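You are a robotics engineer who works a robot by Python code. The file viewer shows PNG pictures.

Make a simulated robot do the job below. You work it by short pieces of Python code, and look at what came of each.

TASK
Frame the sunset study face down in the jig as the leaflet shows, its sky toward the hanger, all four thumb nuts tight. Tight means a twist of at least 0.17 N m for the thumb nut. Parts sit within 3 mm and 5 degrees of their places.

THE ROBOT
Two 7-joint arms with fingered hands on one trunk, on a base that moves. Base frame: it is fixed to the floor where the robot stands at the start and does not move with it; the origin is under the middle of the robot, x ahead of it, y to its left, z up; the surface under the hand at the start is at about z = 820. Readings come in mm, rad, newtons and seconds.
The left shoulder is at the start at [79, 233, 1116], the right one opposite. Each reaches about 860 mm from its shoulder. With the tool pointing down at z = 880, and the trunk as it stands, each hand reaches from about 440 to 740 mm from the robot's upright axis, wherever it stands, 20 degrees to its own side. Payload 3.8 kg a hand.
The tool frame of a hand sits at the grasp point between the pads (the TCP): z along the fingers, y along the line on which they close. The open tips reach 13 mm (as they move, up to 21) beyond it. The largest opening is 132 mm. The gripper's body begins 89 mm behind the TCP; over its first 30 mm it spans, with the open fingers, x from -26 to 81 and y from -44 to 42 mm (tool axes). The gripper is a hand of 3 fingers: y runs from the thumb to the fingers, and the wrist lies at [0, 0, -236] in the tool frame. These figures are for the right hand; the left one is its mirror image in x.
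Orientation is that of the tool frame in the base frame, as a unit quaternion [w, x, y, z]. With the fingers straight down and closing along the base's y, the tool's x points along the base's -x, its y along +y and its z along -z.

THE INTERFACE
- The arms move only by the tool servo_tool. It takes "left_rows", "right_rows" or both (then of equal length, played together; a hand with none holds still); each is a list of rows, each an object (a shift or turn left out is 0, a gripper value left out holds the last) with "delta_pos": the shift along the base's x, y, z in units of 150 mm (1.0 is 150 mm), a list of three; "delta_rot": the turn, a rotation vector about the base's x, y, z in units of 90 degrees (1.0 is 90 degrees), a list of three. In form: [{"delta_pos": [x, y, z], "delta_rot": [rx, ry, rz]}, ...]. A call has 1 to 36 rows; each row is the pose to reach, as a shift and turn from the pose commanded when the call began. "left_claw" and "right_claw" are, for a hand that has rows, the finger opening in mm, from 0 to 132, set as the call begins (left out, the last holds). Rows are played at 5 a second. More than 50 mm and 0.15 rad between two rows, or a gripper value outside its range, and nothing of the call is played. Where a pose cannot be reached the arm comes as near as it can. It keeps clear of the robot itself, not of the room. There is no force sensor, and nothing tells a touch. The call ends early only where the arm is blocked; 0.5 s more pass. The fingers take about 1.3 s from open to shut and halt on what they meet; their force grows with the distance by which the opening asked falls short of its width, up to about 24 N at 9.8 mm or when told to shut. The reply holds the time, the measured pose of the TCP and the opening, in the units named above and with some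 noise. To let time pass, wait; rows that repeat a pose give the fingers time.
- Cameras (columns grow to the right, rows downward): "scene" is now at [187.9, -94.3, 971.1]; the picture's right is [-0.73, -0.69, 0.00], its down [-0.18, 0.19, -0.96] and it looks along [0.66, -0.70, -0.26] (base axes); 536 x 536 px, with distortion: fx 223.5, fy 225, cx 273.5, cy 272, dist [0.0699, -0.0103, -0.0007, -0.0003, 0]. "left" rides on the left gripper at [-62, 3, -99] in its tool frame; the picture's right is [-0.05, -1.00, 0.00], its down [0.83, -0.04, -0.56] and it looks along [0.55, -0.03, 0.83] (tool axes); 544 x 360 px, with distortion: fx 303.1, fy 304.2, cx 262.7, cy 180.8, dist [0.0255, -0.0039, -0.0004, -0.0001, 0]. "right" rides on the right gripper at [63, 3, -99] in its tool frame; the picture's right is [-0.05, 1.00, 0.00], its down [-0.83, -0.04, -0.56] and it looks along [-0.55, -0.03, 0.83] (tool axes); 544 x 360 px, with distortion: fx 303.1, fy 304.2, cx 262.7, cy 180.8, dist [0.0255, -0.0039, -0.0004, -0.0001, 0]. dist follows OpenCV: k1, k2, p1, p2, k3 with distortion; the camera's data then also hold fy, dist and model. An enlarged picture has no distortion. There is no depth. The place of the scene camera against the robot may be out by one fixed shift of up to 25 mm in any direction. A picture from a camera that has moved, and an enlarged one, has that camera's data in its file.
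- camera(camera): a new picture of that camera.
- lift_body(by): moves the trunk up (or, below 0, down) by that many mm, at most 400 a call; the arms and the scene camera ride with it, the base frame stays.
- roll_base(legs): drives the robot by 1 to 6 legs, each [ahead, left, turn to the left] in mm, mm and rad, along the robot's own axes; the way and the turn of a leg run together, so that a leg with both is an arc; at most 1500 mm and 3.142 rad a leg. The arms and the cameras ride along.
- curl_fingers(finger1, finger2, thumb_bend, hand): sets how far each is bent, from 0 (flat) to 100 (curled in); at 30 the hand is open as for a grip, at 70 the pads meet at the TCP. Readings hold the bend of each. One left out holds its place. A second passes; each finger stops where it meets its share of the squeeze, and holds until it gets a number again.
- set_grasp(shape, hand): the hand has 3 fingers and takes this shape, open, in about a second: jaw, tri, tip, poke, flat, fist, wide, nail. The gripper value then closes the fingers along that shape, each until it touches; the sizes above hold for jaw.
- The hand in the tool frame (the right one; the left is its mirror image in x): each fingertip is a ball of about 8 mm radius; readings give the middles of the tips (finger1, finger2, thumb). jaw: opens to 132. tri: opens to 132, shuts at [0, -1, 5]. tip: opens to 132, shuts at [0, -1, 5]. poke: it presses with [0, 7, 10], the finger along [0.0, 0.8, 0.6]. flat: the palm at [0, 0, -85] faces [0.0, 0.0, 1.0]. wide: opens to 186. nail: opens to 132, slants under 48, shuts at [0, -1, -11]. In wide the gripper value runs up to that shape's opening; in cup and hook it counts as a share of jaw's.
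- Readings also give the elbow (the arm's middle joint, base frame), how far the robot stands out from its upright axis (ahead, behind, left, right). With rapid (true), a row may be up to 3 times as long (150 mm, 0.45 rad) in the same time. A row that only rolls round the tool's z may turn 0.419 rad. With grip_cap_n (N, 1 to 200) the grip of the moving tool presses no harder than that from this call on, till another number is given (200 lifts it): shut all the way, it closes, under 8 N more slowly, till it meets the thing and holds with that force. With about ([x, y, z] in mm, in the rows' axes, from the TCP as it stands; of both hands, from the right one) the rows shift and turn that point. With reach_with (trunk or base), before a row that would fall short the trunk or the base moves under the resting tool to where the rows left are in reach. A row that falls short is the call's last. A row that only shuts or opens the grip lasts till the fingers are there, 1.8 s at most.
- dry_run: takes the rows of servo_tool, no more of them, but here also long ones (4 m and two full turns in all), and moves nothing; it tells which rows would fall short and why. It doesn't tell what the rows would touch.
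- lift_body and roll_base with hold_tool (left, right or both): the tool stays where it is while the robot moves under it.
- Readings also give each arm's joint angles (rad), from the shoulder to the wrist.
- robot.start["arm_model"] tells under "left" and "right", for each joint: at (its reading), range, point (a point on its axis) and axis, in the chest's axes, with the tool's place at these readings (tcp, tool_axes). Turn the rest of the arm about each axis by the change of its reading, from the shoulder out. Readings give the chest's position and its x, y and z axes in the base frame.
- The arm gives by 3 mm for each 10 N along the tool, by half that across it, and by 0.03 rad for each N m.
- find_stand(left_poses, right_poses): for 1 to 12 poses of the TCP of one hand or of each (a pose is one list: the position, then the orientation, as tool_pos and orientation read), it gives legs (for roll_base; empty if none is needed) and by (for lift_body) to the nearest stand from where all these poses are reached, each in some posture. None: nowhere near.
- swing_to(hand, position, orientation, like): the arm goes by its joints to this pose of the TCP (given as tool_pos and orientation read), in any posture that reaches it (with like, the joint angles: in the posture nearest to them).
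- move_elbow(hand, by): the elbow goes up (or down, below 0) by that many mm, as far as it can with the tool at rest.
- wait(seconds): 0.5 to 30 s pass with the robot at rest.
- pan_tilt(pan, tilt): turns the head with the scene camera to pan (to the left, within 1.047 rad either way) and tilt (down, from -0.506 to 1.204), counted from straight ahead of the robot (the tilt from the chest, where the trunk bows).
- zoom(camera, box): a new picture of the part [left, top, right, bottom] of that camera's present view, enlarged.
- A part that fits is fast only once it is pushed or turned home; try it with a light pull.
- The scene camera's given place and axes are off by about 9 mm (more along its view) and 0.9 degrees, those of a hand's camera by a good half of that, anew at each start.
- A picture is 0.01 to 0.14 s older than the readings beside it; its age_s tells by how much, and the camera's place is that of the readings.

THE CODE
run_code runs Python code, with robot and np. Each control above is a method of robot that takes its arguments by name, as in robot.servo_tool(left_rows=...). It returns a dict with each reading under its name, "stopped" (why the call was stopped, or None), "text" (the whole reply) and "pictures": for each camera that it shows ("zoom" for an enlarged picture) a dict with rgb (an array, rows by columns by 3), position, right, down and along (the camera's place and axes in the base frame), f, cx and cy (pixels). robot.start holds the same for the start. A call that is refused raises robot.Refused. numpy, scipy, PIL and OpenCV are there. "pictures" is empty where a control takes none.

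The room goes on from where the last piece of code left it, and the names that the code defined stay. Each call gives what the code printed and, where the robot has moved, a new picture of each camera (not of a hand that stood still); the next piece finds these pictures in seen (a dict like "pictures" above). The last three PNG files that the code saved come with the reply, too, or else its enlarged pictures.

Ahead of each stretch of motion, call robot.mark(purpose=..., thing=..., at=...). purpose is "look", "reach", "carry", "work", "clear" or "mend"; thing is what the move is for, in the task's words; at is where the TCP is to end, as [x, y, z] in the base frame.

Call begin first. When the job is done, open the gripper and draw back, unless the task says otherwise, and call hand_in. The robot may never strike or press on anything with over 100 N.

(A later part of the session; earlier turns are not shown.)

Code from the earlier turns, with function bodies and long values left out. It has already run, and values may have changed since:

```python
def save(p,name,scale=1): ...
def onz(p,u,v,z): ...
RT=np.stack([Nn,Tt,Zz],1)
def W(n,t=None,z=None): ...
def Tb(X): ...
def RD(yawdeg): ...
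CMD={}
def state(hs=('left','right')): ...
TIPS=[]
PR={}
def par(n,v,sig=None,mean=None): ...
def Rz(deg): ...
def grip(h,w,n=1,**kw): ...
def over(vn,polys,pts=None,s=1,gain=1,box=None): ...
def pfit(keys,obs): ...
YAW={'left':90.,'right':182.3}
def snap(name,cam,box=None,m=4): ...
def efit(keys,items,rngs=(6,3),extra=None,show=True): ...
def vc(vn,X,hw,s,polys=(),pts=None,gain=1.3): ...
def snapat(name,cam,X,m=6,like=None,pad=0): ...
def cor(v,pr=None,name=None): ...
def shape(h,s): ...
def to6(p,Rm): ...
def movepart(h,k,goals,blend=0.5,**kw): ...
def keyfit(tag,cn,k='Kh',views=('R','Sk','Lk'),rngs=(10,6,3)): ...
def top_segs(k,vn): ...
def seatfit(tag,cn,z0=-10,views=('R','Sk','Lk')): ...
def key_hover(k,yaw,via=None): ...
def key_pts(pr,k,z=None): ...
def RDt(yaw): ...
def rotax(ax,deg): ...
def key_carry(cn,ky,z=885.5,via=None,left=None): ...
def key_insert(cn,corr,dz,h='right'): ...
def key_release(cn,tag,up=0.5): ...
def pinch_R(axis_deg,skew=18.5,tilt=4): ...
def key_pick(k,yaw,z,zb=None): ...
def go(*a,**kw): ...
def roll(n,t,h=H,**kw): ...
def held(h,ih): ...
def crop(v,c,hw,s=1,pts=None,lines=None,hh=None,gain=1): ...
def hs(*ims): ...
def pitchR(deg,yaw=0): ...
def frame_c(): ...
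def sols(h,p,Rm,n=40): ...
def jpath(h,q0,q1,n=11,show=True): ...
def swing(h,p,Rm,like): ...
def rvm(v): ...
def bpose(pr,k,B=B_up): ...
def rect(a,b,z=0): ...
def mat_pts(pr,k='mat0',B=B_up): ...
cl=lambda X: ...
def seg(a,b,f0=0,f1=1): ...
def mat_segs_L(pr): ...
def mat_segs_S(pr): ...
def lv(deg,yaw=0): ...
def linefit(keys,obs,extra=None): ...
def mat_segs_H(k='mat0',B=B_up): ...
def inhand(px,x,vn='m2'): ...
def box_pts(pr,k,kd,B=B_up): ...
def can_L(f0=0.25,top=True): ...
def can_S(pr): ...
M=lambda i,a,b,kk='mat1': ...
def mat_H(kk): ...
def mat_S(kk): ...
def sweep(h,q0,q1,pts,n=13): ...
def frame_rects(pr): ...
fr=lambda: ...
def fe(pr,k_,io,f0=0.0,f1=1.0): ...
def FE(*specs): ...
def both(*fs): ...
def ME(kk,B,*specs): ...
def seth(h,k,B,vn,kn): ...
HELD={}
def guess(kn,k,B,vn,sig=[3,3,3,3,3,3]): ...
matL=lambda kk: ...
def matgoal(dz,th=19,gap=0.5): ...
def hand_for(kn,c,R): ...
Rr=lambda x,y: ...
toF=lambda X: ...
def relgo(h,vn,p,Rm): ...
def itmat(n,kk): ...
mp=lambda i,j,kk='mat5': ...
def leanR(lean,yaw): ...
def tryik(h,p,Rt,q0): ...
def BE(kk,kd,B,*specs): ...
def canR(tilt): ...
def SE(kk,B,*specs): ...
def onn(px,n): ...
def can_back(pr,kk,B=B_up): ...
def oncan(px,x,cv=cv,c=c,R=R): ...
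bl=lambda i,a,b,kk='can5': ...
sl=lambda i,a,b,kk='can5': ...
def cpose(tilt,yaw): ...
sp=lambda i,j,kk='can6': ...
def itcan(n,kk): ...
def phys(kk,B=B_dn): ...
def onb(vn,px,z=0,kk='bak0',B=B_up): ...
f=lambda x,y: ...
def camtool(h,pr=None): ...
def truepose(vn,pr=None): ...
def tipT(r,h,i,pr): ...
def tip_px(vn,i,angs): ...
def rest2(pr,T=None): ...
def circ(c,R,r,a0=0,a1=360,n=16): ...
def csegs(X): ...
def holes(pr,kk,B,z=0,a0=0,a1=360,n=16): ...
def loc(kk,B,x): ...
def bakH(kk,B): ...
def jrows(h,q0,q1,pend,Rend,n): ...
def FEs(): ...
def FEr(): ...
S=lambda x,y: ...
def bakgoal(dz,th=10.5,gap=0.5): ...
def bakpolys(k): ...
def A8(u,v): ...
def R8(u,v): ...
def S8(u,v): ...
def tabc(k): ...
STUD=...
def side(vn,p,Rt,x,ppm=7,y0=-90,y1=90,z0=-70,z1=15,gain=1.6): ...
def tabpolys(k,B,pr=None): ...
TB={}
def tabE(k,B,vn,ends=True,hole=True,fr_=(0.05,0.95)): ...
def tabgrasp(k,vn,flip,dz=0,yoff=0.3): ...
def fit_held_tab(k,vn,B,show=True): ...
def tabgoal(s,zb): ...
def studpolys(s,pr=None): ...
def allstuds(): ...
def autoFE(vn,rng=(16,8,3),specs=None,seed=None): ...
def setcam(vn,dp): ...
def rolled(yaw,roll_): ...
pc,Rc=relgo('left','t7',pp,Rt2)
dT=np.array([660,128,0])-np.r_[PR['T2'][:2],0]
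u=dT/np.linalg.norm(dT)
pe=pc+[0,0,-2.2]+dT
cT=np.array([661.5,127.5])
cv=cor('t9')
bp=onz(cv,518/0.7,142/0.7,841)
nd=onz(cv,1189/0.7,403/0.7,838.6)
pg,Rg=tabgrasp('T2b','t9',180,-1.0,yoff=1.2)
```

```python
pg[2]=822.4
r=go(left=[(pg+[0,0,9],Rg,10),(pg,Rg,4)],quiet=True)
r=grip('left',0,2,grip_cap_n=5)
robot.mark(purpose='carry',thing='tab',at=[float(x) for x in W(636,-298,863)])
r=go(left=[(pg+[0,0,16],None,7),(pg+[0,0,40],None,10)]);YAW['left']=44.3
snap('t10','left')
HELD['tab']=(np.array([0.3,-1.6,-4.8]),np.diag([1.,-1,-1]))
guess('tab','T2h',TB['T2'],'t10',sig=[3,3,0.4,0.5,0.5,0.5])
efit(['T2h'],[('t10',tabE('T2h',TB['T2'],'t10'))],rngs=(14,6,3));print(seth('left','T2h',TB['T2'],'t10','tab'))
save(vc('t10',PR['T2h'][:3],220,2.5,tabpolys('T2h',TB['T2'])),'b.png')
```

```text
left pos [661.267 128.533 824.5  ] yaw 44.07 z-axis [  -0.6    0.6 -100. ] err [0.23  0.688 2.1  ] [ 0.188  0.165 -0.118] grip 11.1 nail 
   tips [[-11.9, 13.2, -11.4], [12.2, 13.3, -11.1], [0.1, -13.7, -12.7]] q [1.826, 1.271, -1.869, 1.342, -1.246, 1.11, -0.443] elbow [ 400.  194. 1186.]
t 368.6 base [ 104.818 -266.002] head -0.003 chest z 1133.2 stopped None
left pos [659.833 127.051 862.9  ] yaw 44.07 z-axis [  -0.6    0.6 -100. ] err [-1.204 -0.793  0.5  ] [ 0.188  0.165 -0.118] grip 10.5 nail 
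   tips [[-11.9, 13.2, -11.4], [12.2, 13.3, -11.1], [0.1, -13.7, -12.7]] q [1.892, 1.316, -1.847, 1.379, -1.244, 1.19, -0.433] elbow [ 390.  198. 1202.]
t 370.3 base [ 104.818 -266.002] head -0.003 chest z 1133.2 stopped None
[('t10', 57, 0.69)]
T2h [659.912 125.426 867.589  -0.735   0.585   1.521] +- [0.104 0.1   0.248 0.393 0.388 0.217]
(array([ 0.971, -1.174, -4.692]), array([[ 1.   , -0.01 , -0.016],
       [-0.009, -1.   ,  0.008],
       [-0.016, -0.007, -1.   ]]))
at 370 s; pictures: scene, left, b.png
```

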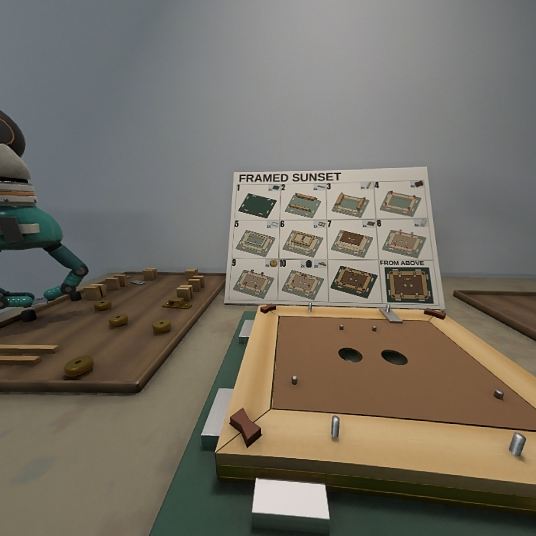

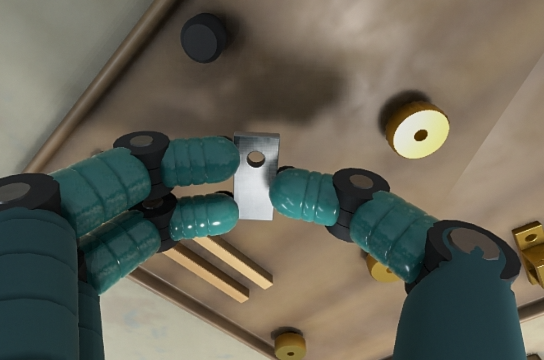

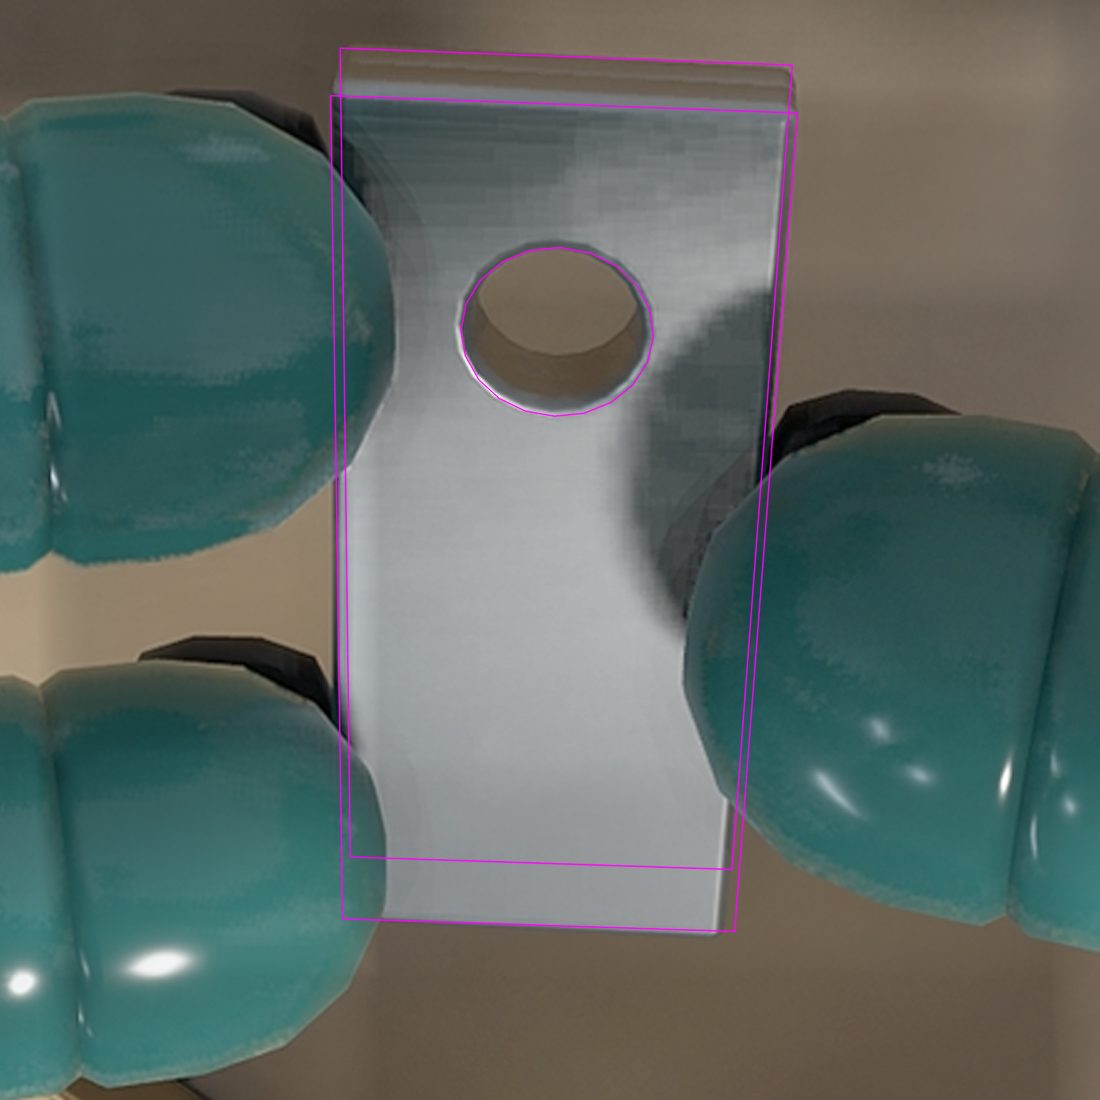

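```python
HELD['tab']=(np.array([0.9,-1.15,-4.7]),np.diag([1.,-1,-1]))
ph,Rh=hand_for('tab',*tabgoal('FL',882.5));print(ph)
ph=ph-[0.3,0.3,0.4]
r=go(left=[((650,60,900),36,30),((635,-130,912),16,45),((ph[0],ph[1]+10,905),-0.3,40),((ph[0],ph[1],897),-0.3,14),(ph,-0.3,7)],hold=1)
def tabcheck(vn,s,B,like='t4'):
    snap(vn,'left');PR['v_'+vn]=PR['v_'+like].copy();autoFE(vn,rng=(14,7,3))
    guess('tab','Th',B,vn,sig=[1,1,0.2,0.2,0.2,0.2])
    pl=fr()+allstuds()+tabpolys('Th',B)
    c_,R_=bpose(PR,'Th',B);hb=c_+R_@[-9.3,0,-4];print('hole bottom',hb,'stud',STUD[s],'true-CMD',truepose(vn)[0]-Tb(CMD['left'][0]))
    save(over(vn,pl,s=0.7),'a.png');save(vc(vn,np.r_[STUD[s],880],150,3.4,pl),'c.png');return hb
hb=tabcheck('t11','FL',Rz(180))
```

```text
[ 636.607 -298.6    881.8  ]
left pos [ 635.524 -298.362  881.6  ] yaw 0.02 z-axis [   0.3   -0.4 -100. ] err [-0.783  0.538  0.2  ] [-0.202 -0.158  0.321] grip 10.4 nail 
   tips [[-11.9, 13.2, -11.4], [12.2, 13.3, -11.1], [0.1, -13.7, -12.7]] q [2.091, 0.49, -1.716, 1.272, -1.244, 1.258, -0.428] elbow [ 492.  -52. 1198.]
t 373.9 base [ 104.726 -266.042] head -0.003 chest z 1130.2 stopped None
[('t11', 299, 0.55)]
[-0.001 -0.001 -0.001  1.577 -0.406 -0.167]
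hole bottom [ 644.918 -300.211  882.461] stud [ 645.  -299.8] true-CMD [ 0.212 -0.162  0.345]
at 374 s; pictures: scene, left, a.png, c.png
```

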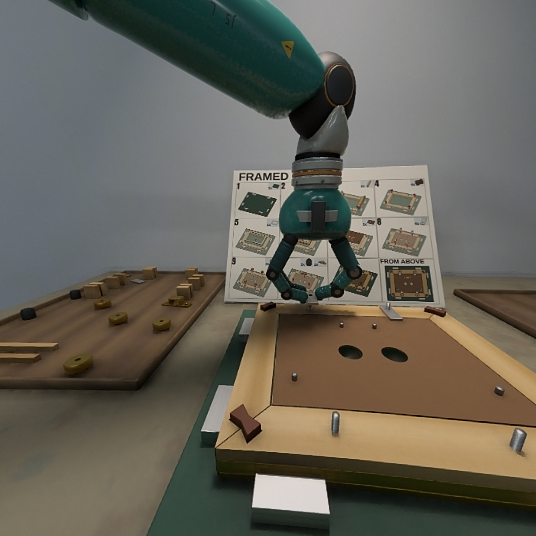

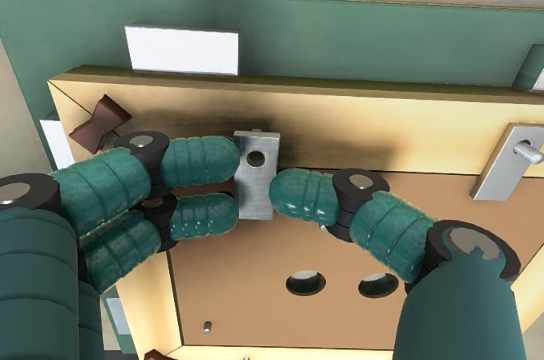

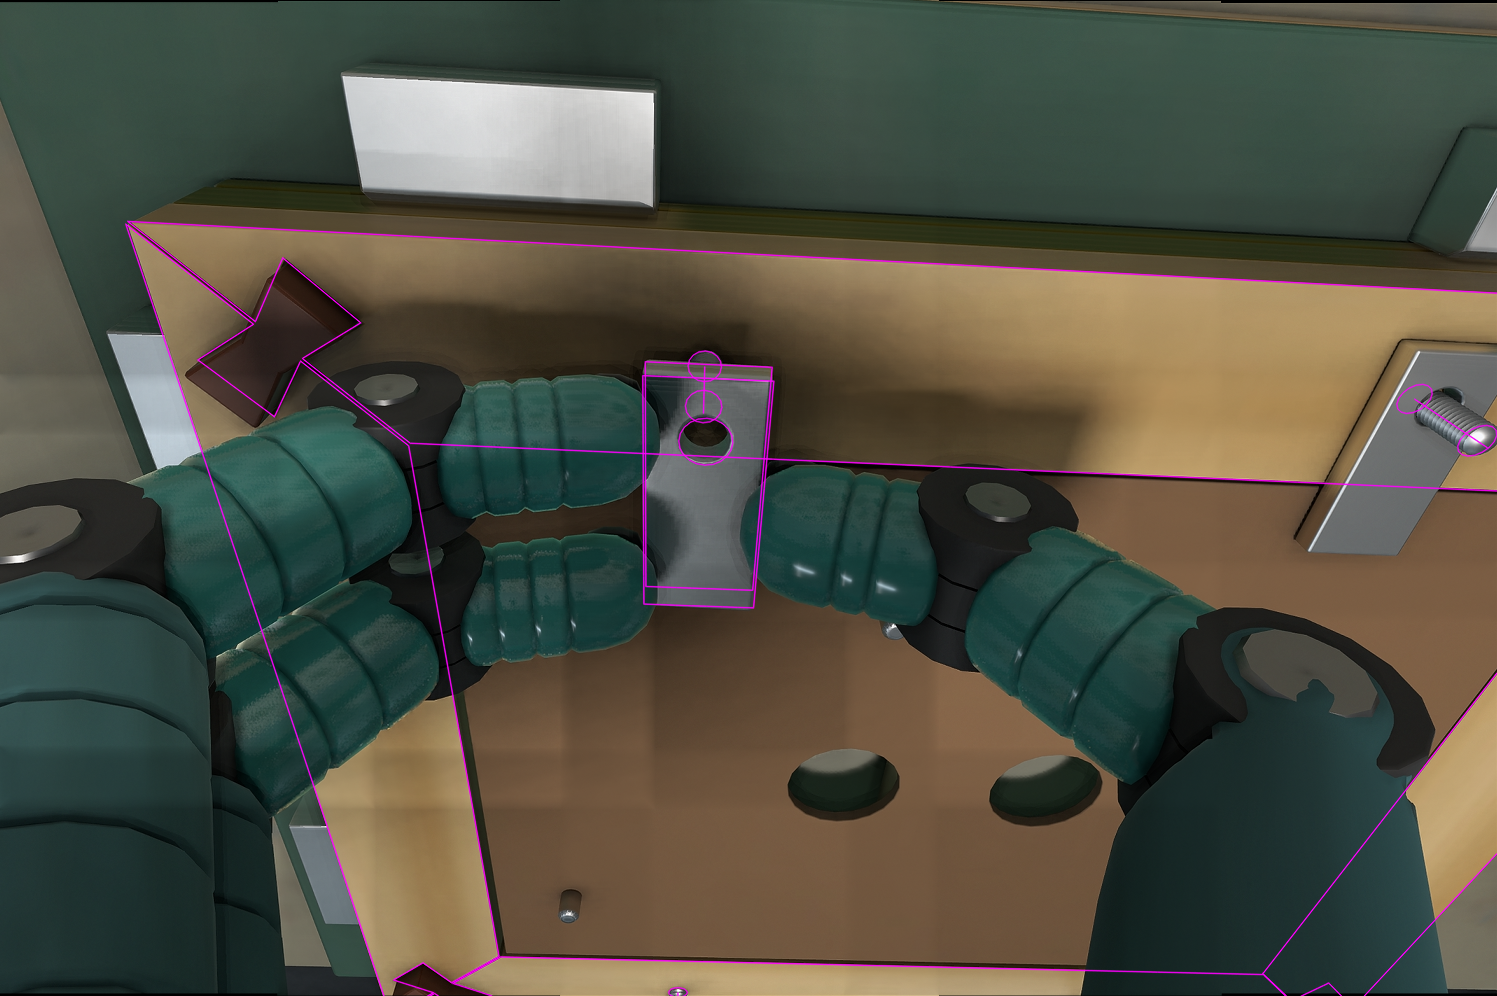

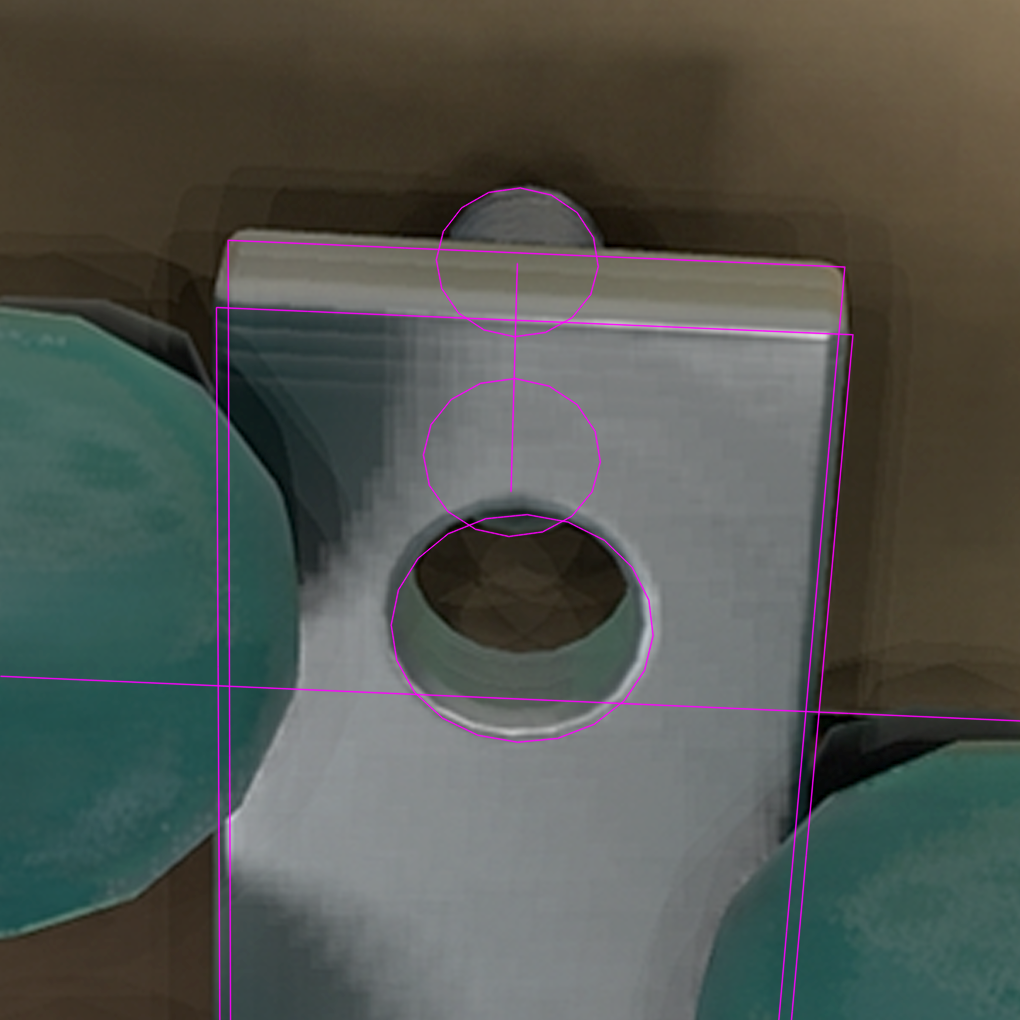

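```python
STUD['FL']=np.array([645.0,-300.0])
p0=Tb(CMD['left'][0])
r=go(left=[(p0+[-0.2,0.1,-7.5],None,2)])
hb=tabcheck('t12','FL',Rz(180),'t11')
import os;os.remove('a.png')
```

```text
left pos [ 635.968 -299.913  875.9  ] yaw 0.02 z-axis [   0.3   -0.4 -100. ] err [-0.139 -1.112  2.   ] [-0.202 -0.158  0.321] grip 10.4 nail 
   tips [[-11.9, 13.2, -11.4], [12.2, 13.3, -11.1], [0.1, -13.7, -12.7]] q [2.08, 0.483, -1.721, 1.269, -1.251, 1.25, -0.426] elbow [ 494.  -53. 1195.]
t 375.2 base [ 104.818 -266.002] head -0.003 chest z 1130.2 stopped None
[('t12', 239, 0.43)]
[ 0.001 -0.002 -0.001 -0.007 -0.825 -1.611]
hole bottom [ 645.286 -300.2    875.714] stud [ 645. -300.] true-CMD [ 0.782 -0.248  1.081]
at 375 s; pictures: scene, left, c.png
```

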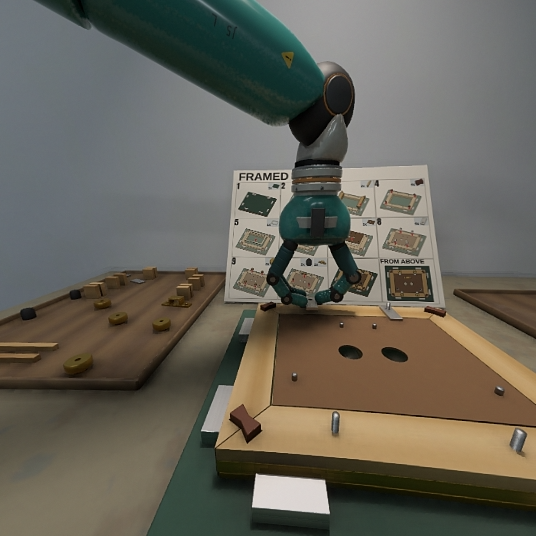

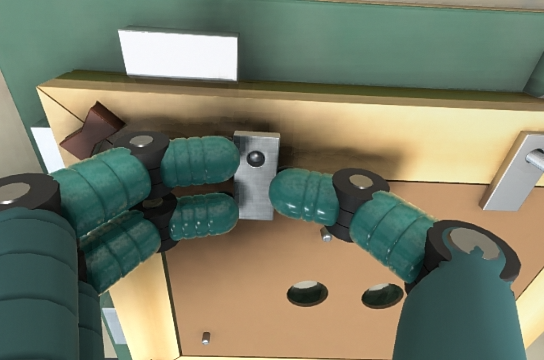

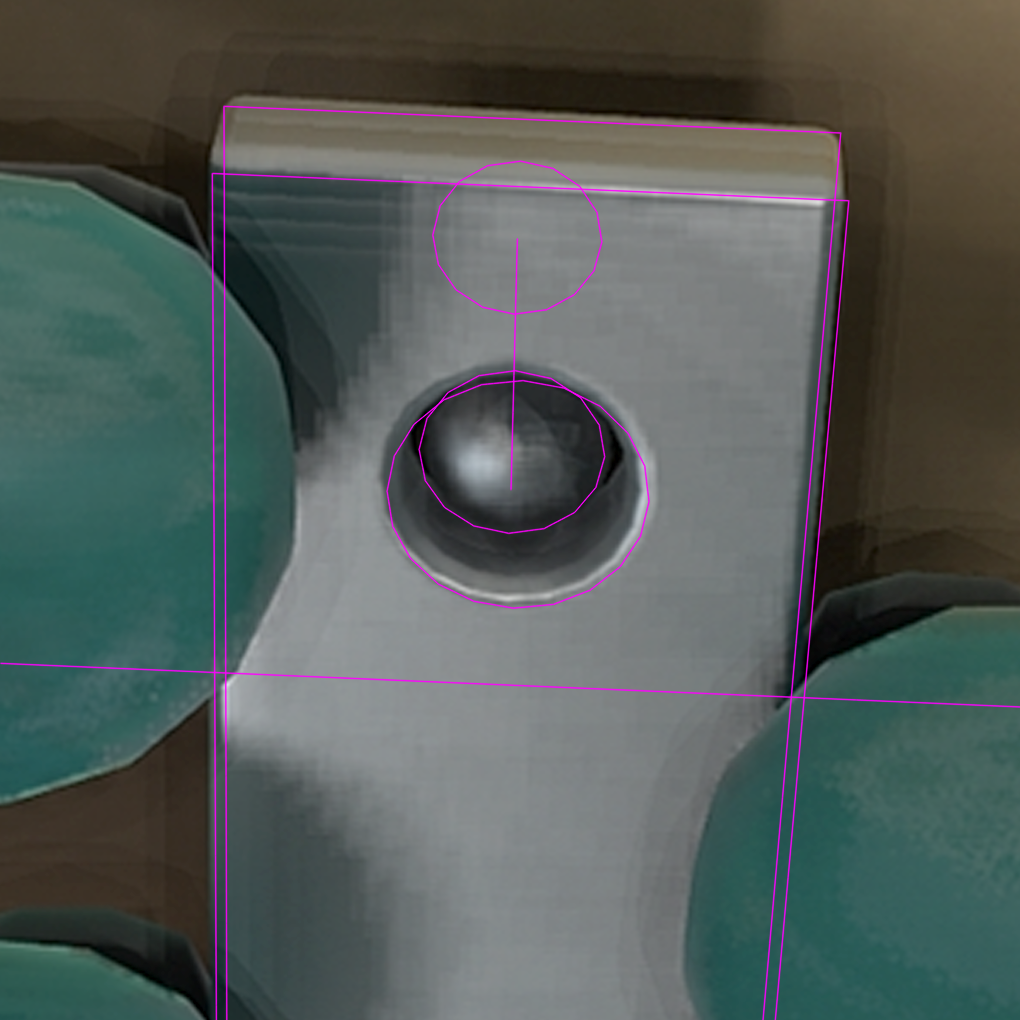

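```python
p0=Tb(CMD['left'][0])
r=go(left=[(p0+[-0.4,0.1,-3],None,2),(np.r_[p0[:2]+[-0.4,0.1],861.5],None,3)])
hb=tabcheck('t13','FL',Rz(180),'t11');os.remove('a.png')
```

```text
left pos [ 635.298 -299.872  862.8  ] yaw 0.02 z-axis [   0.3   -0.5 -100. ] err [-0.409 -1.172  1.3  ] [-0.314 -0.18   0.321] grip 10.5 nail 
   tips [[-11.9, 13.2, -11.4], [11.2, 13.4, -11.8], [0.1, -13.7, -12.7]] q [2.061, 0.475, -1.728, 1.264, -1.265, 1.23, -0.424] elbow [ 496.  -52. 1191.]
t 376.7 base [ 104.818 -266.002] head -0.003 chest z 1130.3 stopped None
[('t13', 181, 0.23)]
[ 0.002 -0.     0.     1.271 -0.98  -1.771]
hole bottom [ 645.077 -300.257  863.546] stud [ 645. -300.] true-CMD [ 0.976 -0.404  1.291]
at 377 s; pictures: scene, left, c.png
```

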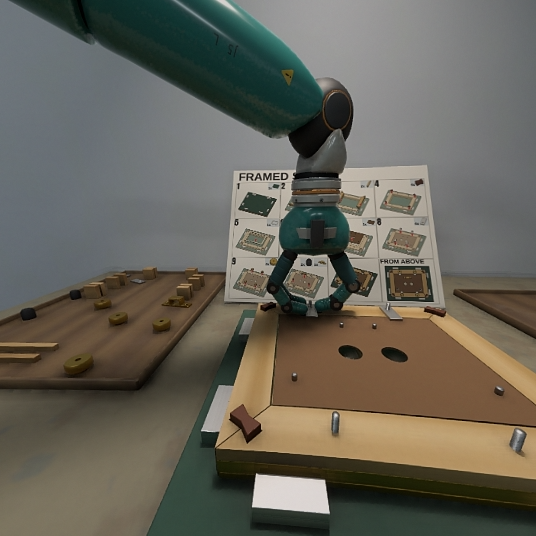

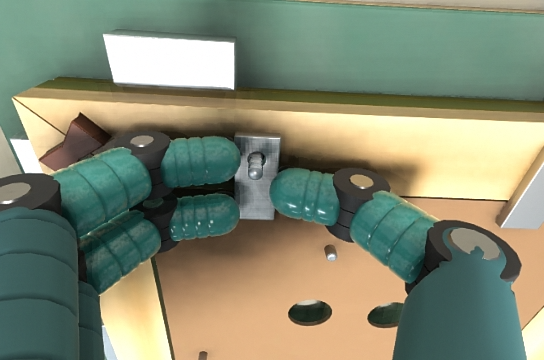

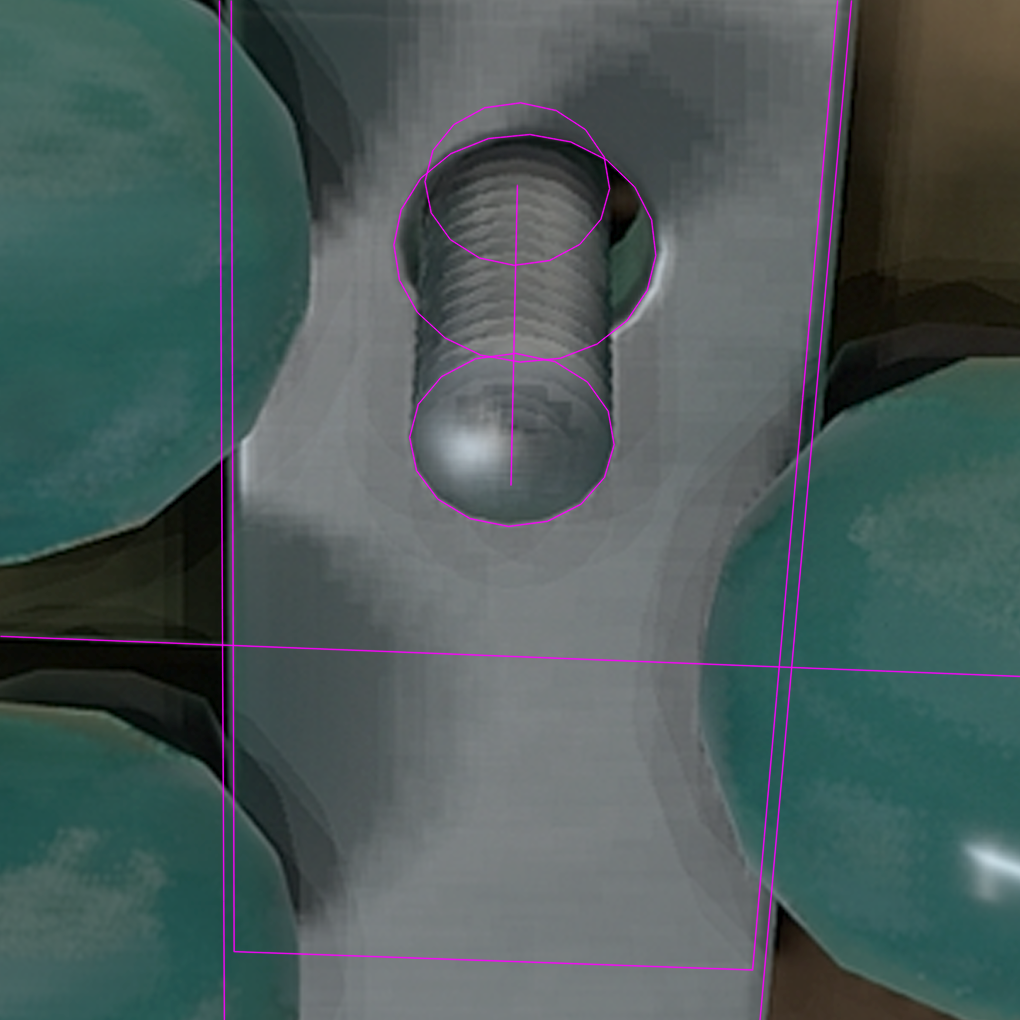

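```python
p0=Tb(CMD['left'][0])
robot.mark(purpose='clear',thing='tab',at=[float(x) for x in W(p0[0],p0[1],905)])
r=grip('left',22,1)
r=go(left=[(np.r_[p0[:2],905],None,14)]);YAW['left']=-0.3
snap('t14','left');PR['v_t14']=PR['v_t11'].copy();autoFE('t14',rng=(14,7,3))
def goalpolys(*ss):
    out=[]
    for s in ss:
        c_,R_=tabgoal(s,863.9);pr=dict(PR);pr['goal']=np.r_[c_,0,0,0];out+=tabpolys('goal',R_,pr)
    return out
save(vc('t14',np.r_[STUD['FL']-[9,0],868],180,2.6,allstuds()+goalpolys('FL')),'a.png')
for t_ in sorted([(round(w,1),tp) for h,s,w,tp in TIPS if h=='left' and s=='wide' and w>125],key=lambda x:x[0]): print(t_)
```

```text
left pos [ 636.179 -299.388  860.6  ] yaw 0.02 z-axis [   0.3   -0.4 -100. ] err [ 0.472 -0.688 -0.9  ] [-0.202 -0.158  0.321] grip 21.2 nail 
   tips [[-11.8, 19.6, -11.0], [12.1, 18.1, -10.5], [0.3, -20.2, -12.3]] q [2.059, 0.475, -1.73, 1.264, -1.267, 1.23, -0.424] elbow [ 494.  -53. 1187.]
t 377.9 base [ 104.818 -266.002] head -0.003 chest z 1130.2 stopped None
left pos [ 635.813 -298.783  906.2  ] yaw 0.02 z-axis [   0.3   -0.4 -100. ] err [ 0.106 -0.083  1.2  ] [-0.202 -0.158  0.321] grip 21.2 nail 
   tips [[-11.8, 19.6, -11.0], [11.9, 19.2, -10.5], [0.3, -20.2, -12.3]] q [2.119, 0.508, -1.691, 1.279, -1.229, 1.299, -0.429] elbow [ 490.  -46. 1211.]
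t 379.3 base [ 104.818 -266.002] head -0.003 chest z 1130.2 stopped None
[('t14', 367, 0.32)]
[-0.003 -0.    -0.001  1.012 -2.347 -0.596]
(126.1, [[-12.3, 69.4, 5.2], [12.4, 70.9, 5.4], [-0.5, -72.1, 5.2]])
(133.2, [[-12.2, 79.3, 3.3], [12.0, 79.4, 2.8], [0.1, -73.2, 3.3]])
(133.4, [[-12.2, 79.3, 3.3], [12.0, 79.4, 2.8], [0.1, -73.2, 3.3]])
(134.6, [[-11.7, 78.2, 3.2], [11.2, 78.2, 2.9], [-0.1, -74.1, 2.9]])
(145.9, [[-12.0, 81.5, 1.2], [12.0, 81.8, 1.2], [0.2, -81.7, -0.3]])
(145.9, [[-12.0, 81.5, 1.2], [12.0, 81.8, 1.2], [0.2, -81.7, -0.3]])
(145.9, [[-12.0, 81.5, 1.2], [12.0, 81.8, 1.2], [0.2, -81.7, -0.3]])
(146.4, [[-12.0, 81.5, 1.2], [12.0, 81.8, 1.2], [0.2, -81.7, -0.3]])
(146.6, [[-12.0, 81.5, 1.2], [12.4, 82.2, 1.2], [0.2, -81.7, -0.3]])
(148.0, [[-10.7, 81.3, -0.6], [12.4, 82.2, 1.2], [0.2, -81.7, -0.3]])
(165.9, [[-12.0, 91.5, -5.7], [12.2, 91.3, -5.0], [-0.6, -91.4, -7.5]])
(168.0, [[-12.6, 92.3, -6.1], [11.7, 92.2, -5.7], [-0.1, -93.3, -7.8]])
at 379 s; pictures: scene, left, a.png
```

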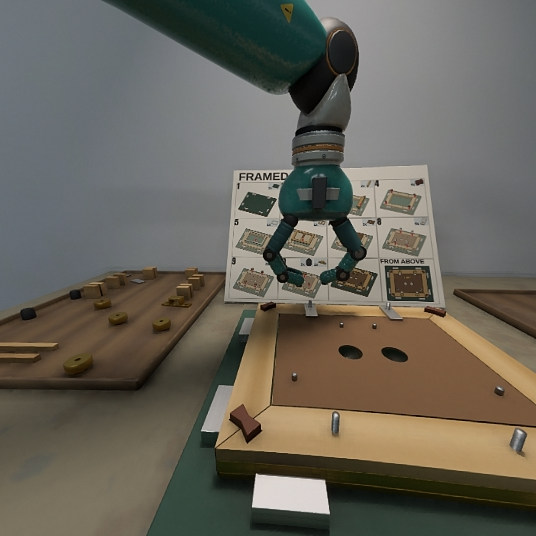

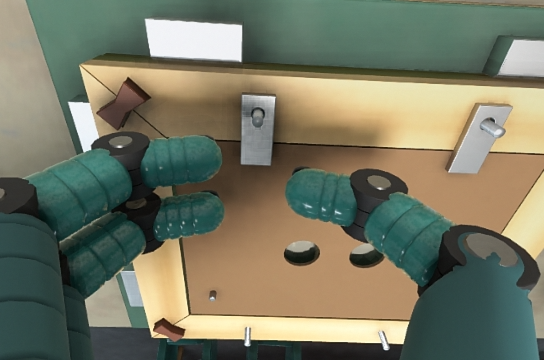

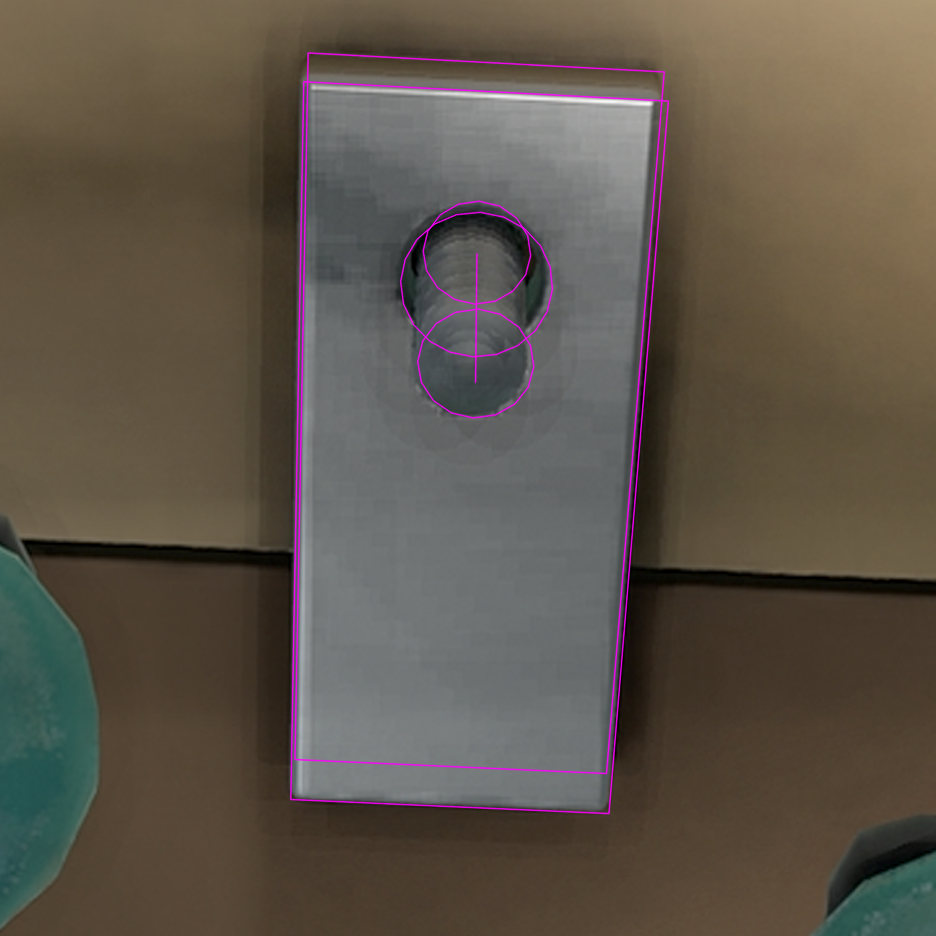

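```python
def thumbR(phi,lam,rho=-10): return Rz(phi)@rotax([0,-1,0],lam)@RDt(0)@rotax([1,0,0],rho)
TH=np.array([0,-86.6,-3.8])
def thumb_at(b,Rt): return np.array(b,float)-Rt@TH
R3=thumbR(12,26);R4=thumbR(16,36)
for nm,b,Rt in (('T3',(856.7,102,836.7),R3),('T4',(882.3,174.1,836.7),R4)):
    p_=thumb_at(b,Rt);print(nm,'tcp',p_,'fingers',(p_+Rt@[12,86.6,-2.5]).round(),(p_+Rt@[-12,86.6,-2.5]).round(),'wrist',(p_+Rt@[0,0,-236]).round())
h3=thumb_at((856.7,102,860),R3)
wp=[((635,-130,930),RD(5),48),((700,60,935),RT@thumbR(10,14,-6),48),(h3+[-25,-15,25],RT@R3,40),(h3,RT@R3,16)]
go(left=wp,dry=True)
go(left=wp+[(thumb_at((856.7,102,834),R3),RT@R3,20),(thumb_at((696,24,834),R3),RT@R3,30),(thumb_at((760,80,880),R3),RT@R3,40),(thumb_at((882,174,865),R4),RT@R4,40),(thumb_at((882,174,834),R4),RT@R4,20)],dry=True)
```

```text
T3 tcp [833.988 185.037 846.852] fingers [798. 264. 857.] [819. 269. 868.] wrist [ 743.  124. 1056.]
T4 tcp [852.228 254.885 845.838] fingers [810. 331. 853.] [828. 336. 867.] wrist [ 732.  178. 1034.]
16 rows; every row is in reach
left fingertips at the last pose, as now bent (base frame): [[847.0, -141.0, 888.0], [826.0, -137.0, 878.0], [832.0, -178.0, 878.0]]
31 rows; every row is in reach
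left fingertips at the last pose, as now bent (base frame): [[887.0, -83.0, 862.0], [868.0, -81.0, 847.0], [876.0, -121.0, 850.0]]
at 379 s; pictures: scene
```

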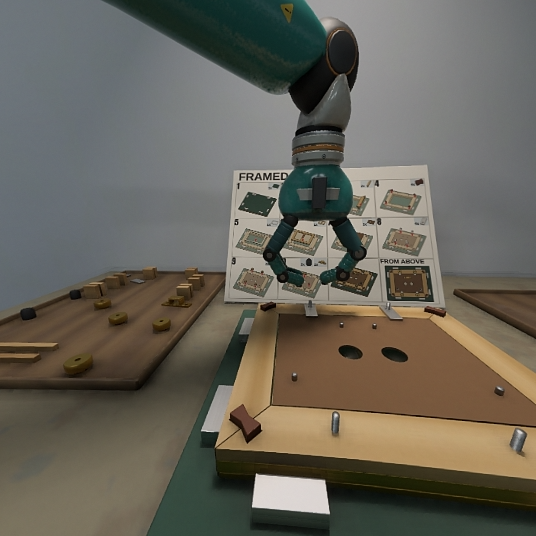

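```python
robot.mark(purpose='reach',thing='tab',at=[float(x) for x in W(*thumb_at((856.7,102,835),R3))])
shape('left','wide')
r=go(left=wp,lc=156,hold=1);YAW['left']=None
snap('t15','left')
def ballpoly(vn,X,r_=8):
    cv=cor(vn);d=X-cv['position'];d/=np.linalg.norm(d);a=np.cross(d,[0,0,1.]);a/=np.linalg.norm(a);return circ(X,np.c_[a,np.cross(d,a),d],r_,n=24)
pt,Rt=truepose('t15');tb=pt+Rt@np.array(r['left_fingertips'][2]);print('thumb',tb)
pl=tabpolys('T3',TB['T3'])+tabpolys('T4',TB['T4'])+[ballpoly('t15',tb)]
save(over('t15',pl,s=0.7),'a.png')
snapat('t15s','scene',[PR['T3'][:3]+[0,0,20]],m=6);PR['v_t15s']=PR['v_b6s'].copy();save(over('t15s',pl,s=2,gain=1.5),'b.png')
```

```text
left pos [ 635.576 -298.993  906.   ] yaw 0.02 z-axis [   0.3   -0.4 -100. ] err [-0.131 -0.293  1.   ] [-0.202 -0.158  0.321] grip 183.1 wide 
   tips [[-12.3, 100.6, -11.7], [12.4, 100.3, -11.0], [-0.2, -100.3, -15.5]] q [2.119, 0.508, -1.691, 1.278, -1.229, 1.299, -0.429] elbow [ 489.  -45. 1211.]
t 380.2 base [ 104.818 -266.002] head -0.003 chest z 1130.2 stopped None
left pos [834.043 185.56  868.2  ] yaw 16.09 z-axis [ 38.7  25.7 -88.6] err [ 0.056  0.524 -1.952] [-0.042  0.042 -0.323] grip 156.4 wide 
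   tips [[-12.1, 85.9, -1.0], [11.7, 85.4, -2.0], [0.2, -86.7, -2.9]] q [1.85, 1.025, -1.836, 0.838, -1.496, 0.925, -1.021] elbow [ 454.  133. 1156.]
t 383.9 base [ 104.726 -266.042] head -0.003 chest z 1125.8 stopped None
thumb [855.971 103.252 858.352]
at 384 s; pictures: scene, left, a.png, b.png
```

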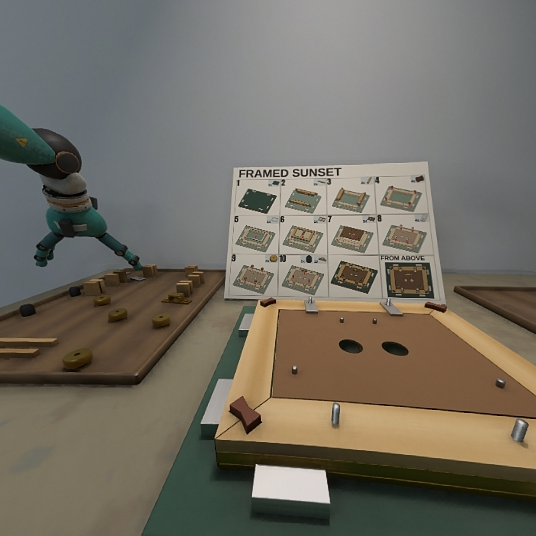

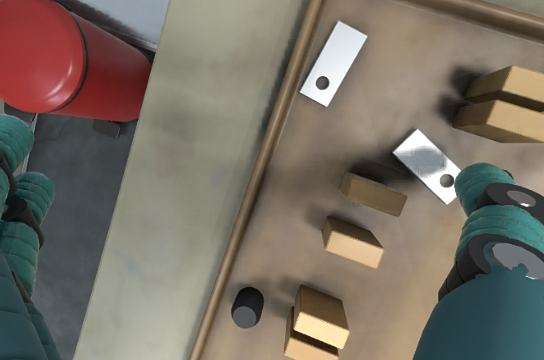

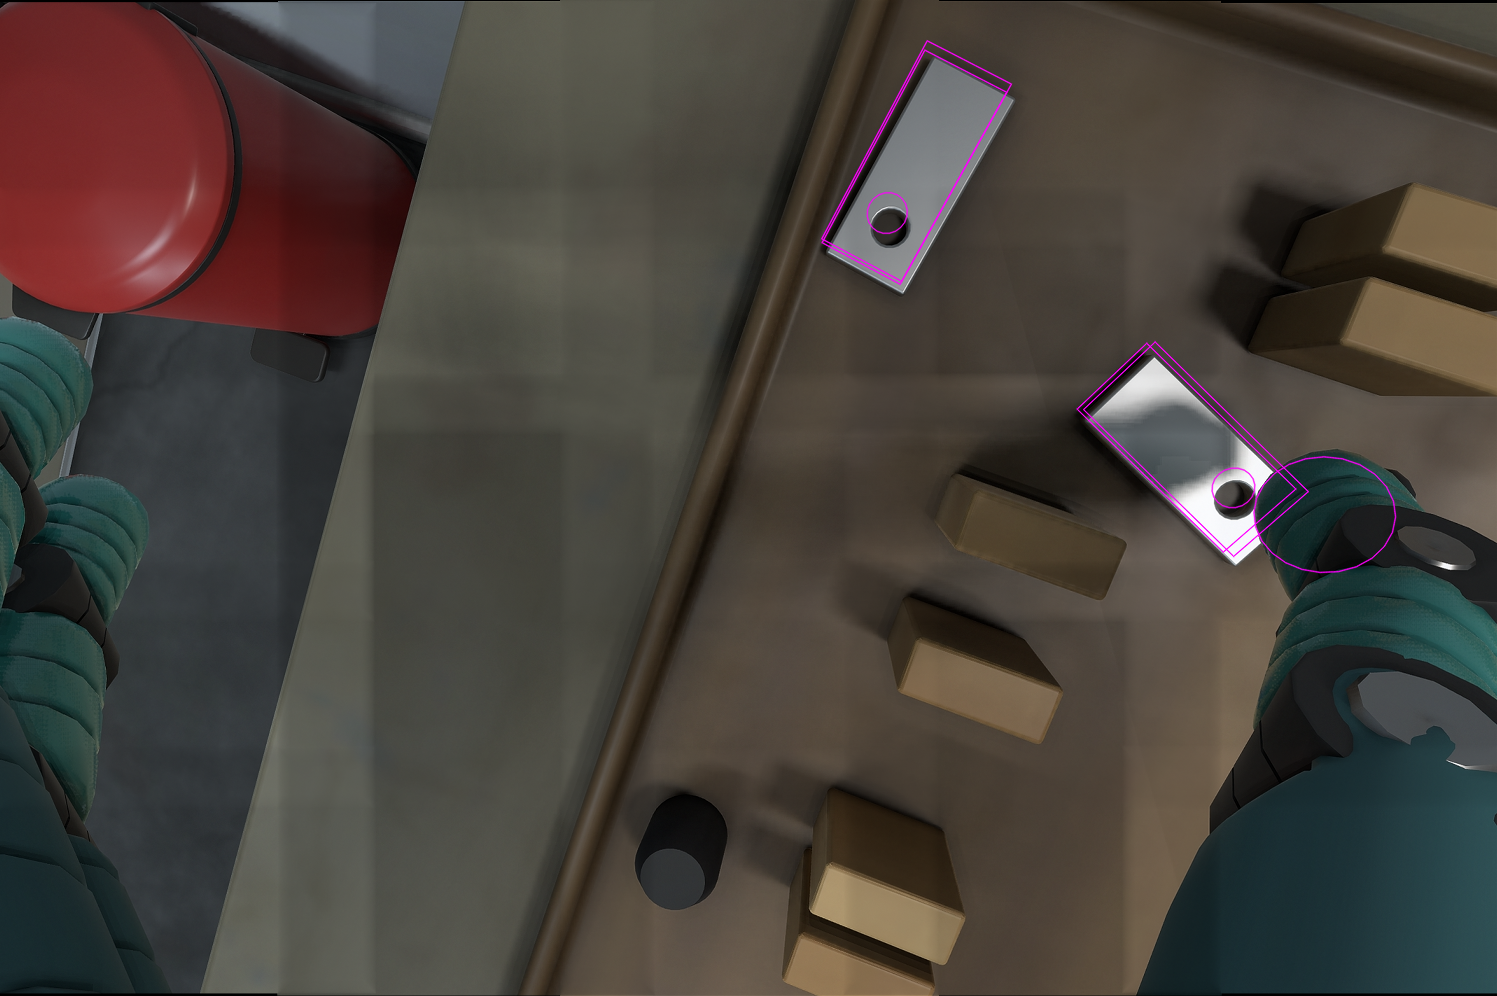

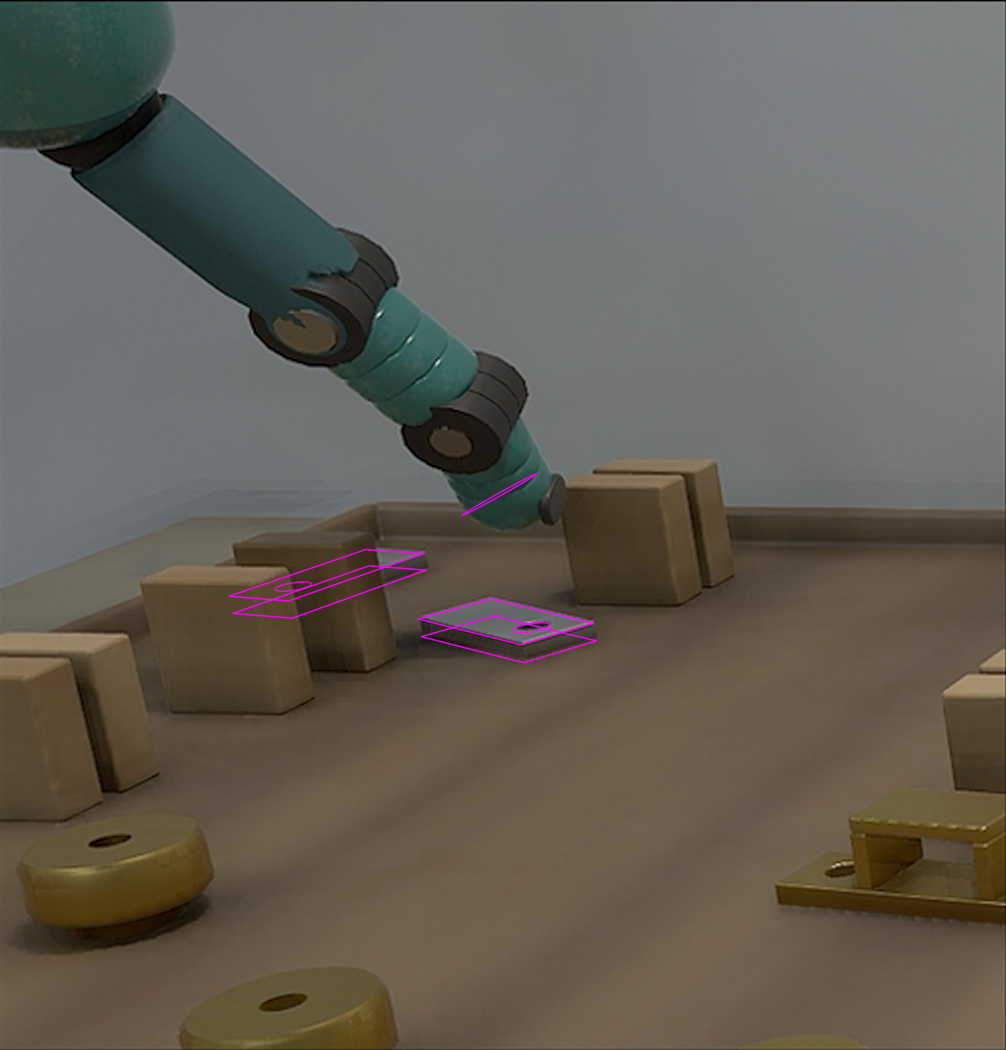

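```python
def holec(k,pr=None):
    c_,R_=bpose(pr or PR,k,TB[k]);return c_+R_@[-9.3,0,0]
def corners(k,pr,idx): return box_pts(pr,k,'tabd',TB[k])[0][idx]
pfit(['v_t15'],[('t15',lambda pr:np.array([holec('T3'),holec('T4')]),[(1234/0.7,498/0.7),(889/0.7,226/0.7)])])
efit(['v_t15'],[('t15',both(tabE('T3',TB['T3'],'t15'),tabE('T4',TB['T4'],'t15')))],rngs=(5,3));print(PR['v_t15'])
pt,Rt=truepose('t15');tb=pt+Rt@np.array([0.2,-86.7,-3.3]);print('thumb',tb,pt-Tb(CMD['left'][0]),holec('T3'),holec('T4'))
pl=tabpolys('T3',TB['T3'])+tabpolys('T4',TB['T4'])+[ballpoly('t15',tb)]
save(over('t15',pl,s=1.3,box=(1100,0,2139,900)),'a.png')
```

```text
[('v_t15', array([ 0.001, -0.   ,  0.001, -0.571, -1.769, -0.836]))] res [-0.3  0.6  0.2 -1. ]
[('t15', 106, 0.92)]
[ 0.     0.001 -0.004 -0.739 -1.758 -1.47 ]
thumb [857.815 104.345 860.029] [0.971 2.335 0.454] [856.785 102.181 828.7  ] [882.497 174.067 828.7  ]
at 384 s; pictures: a.png
```

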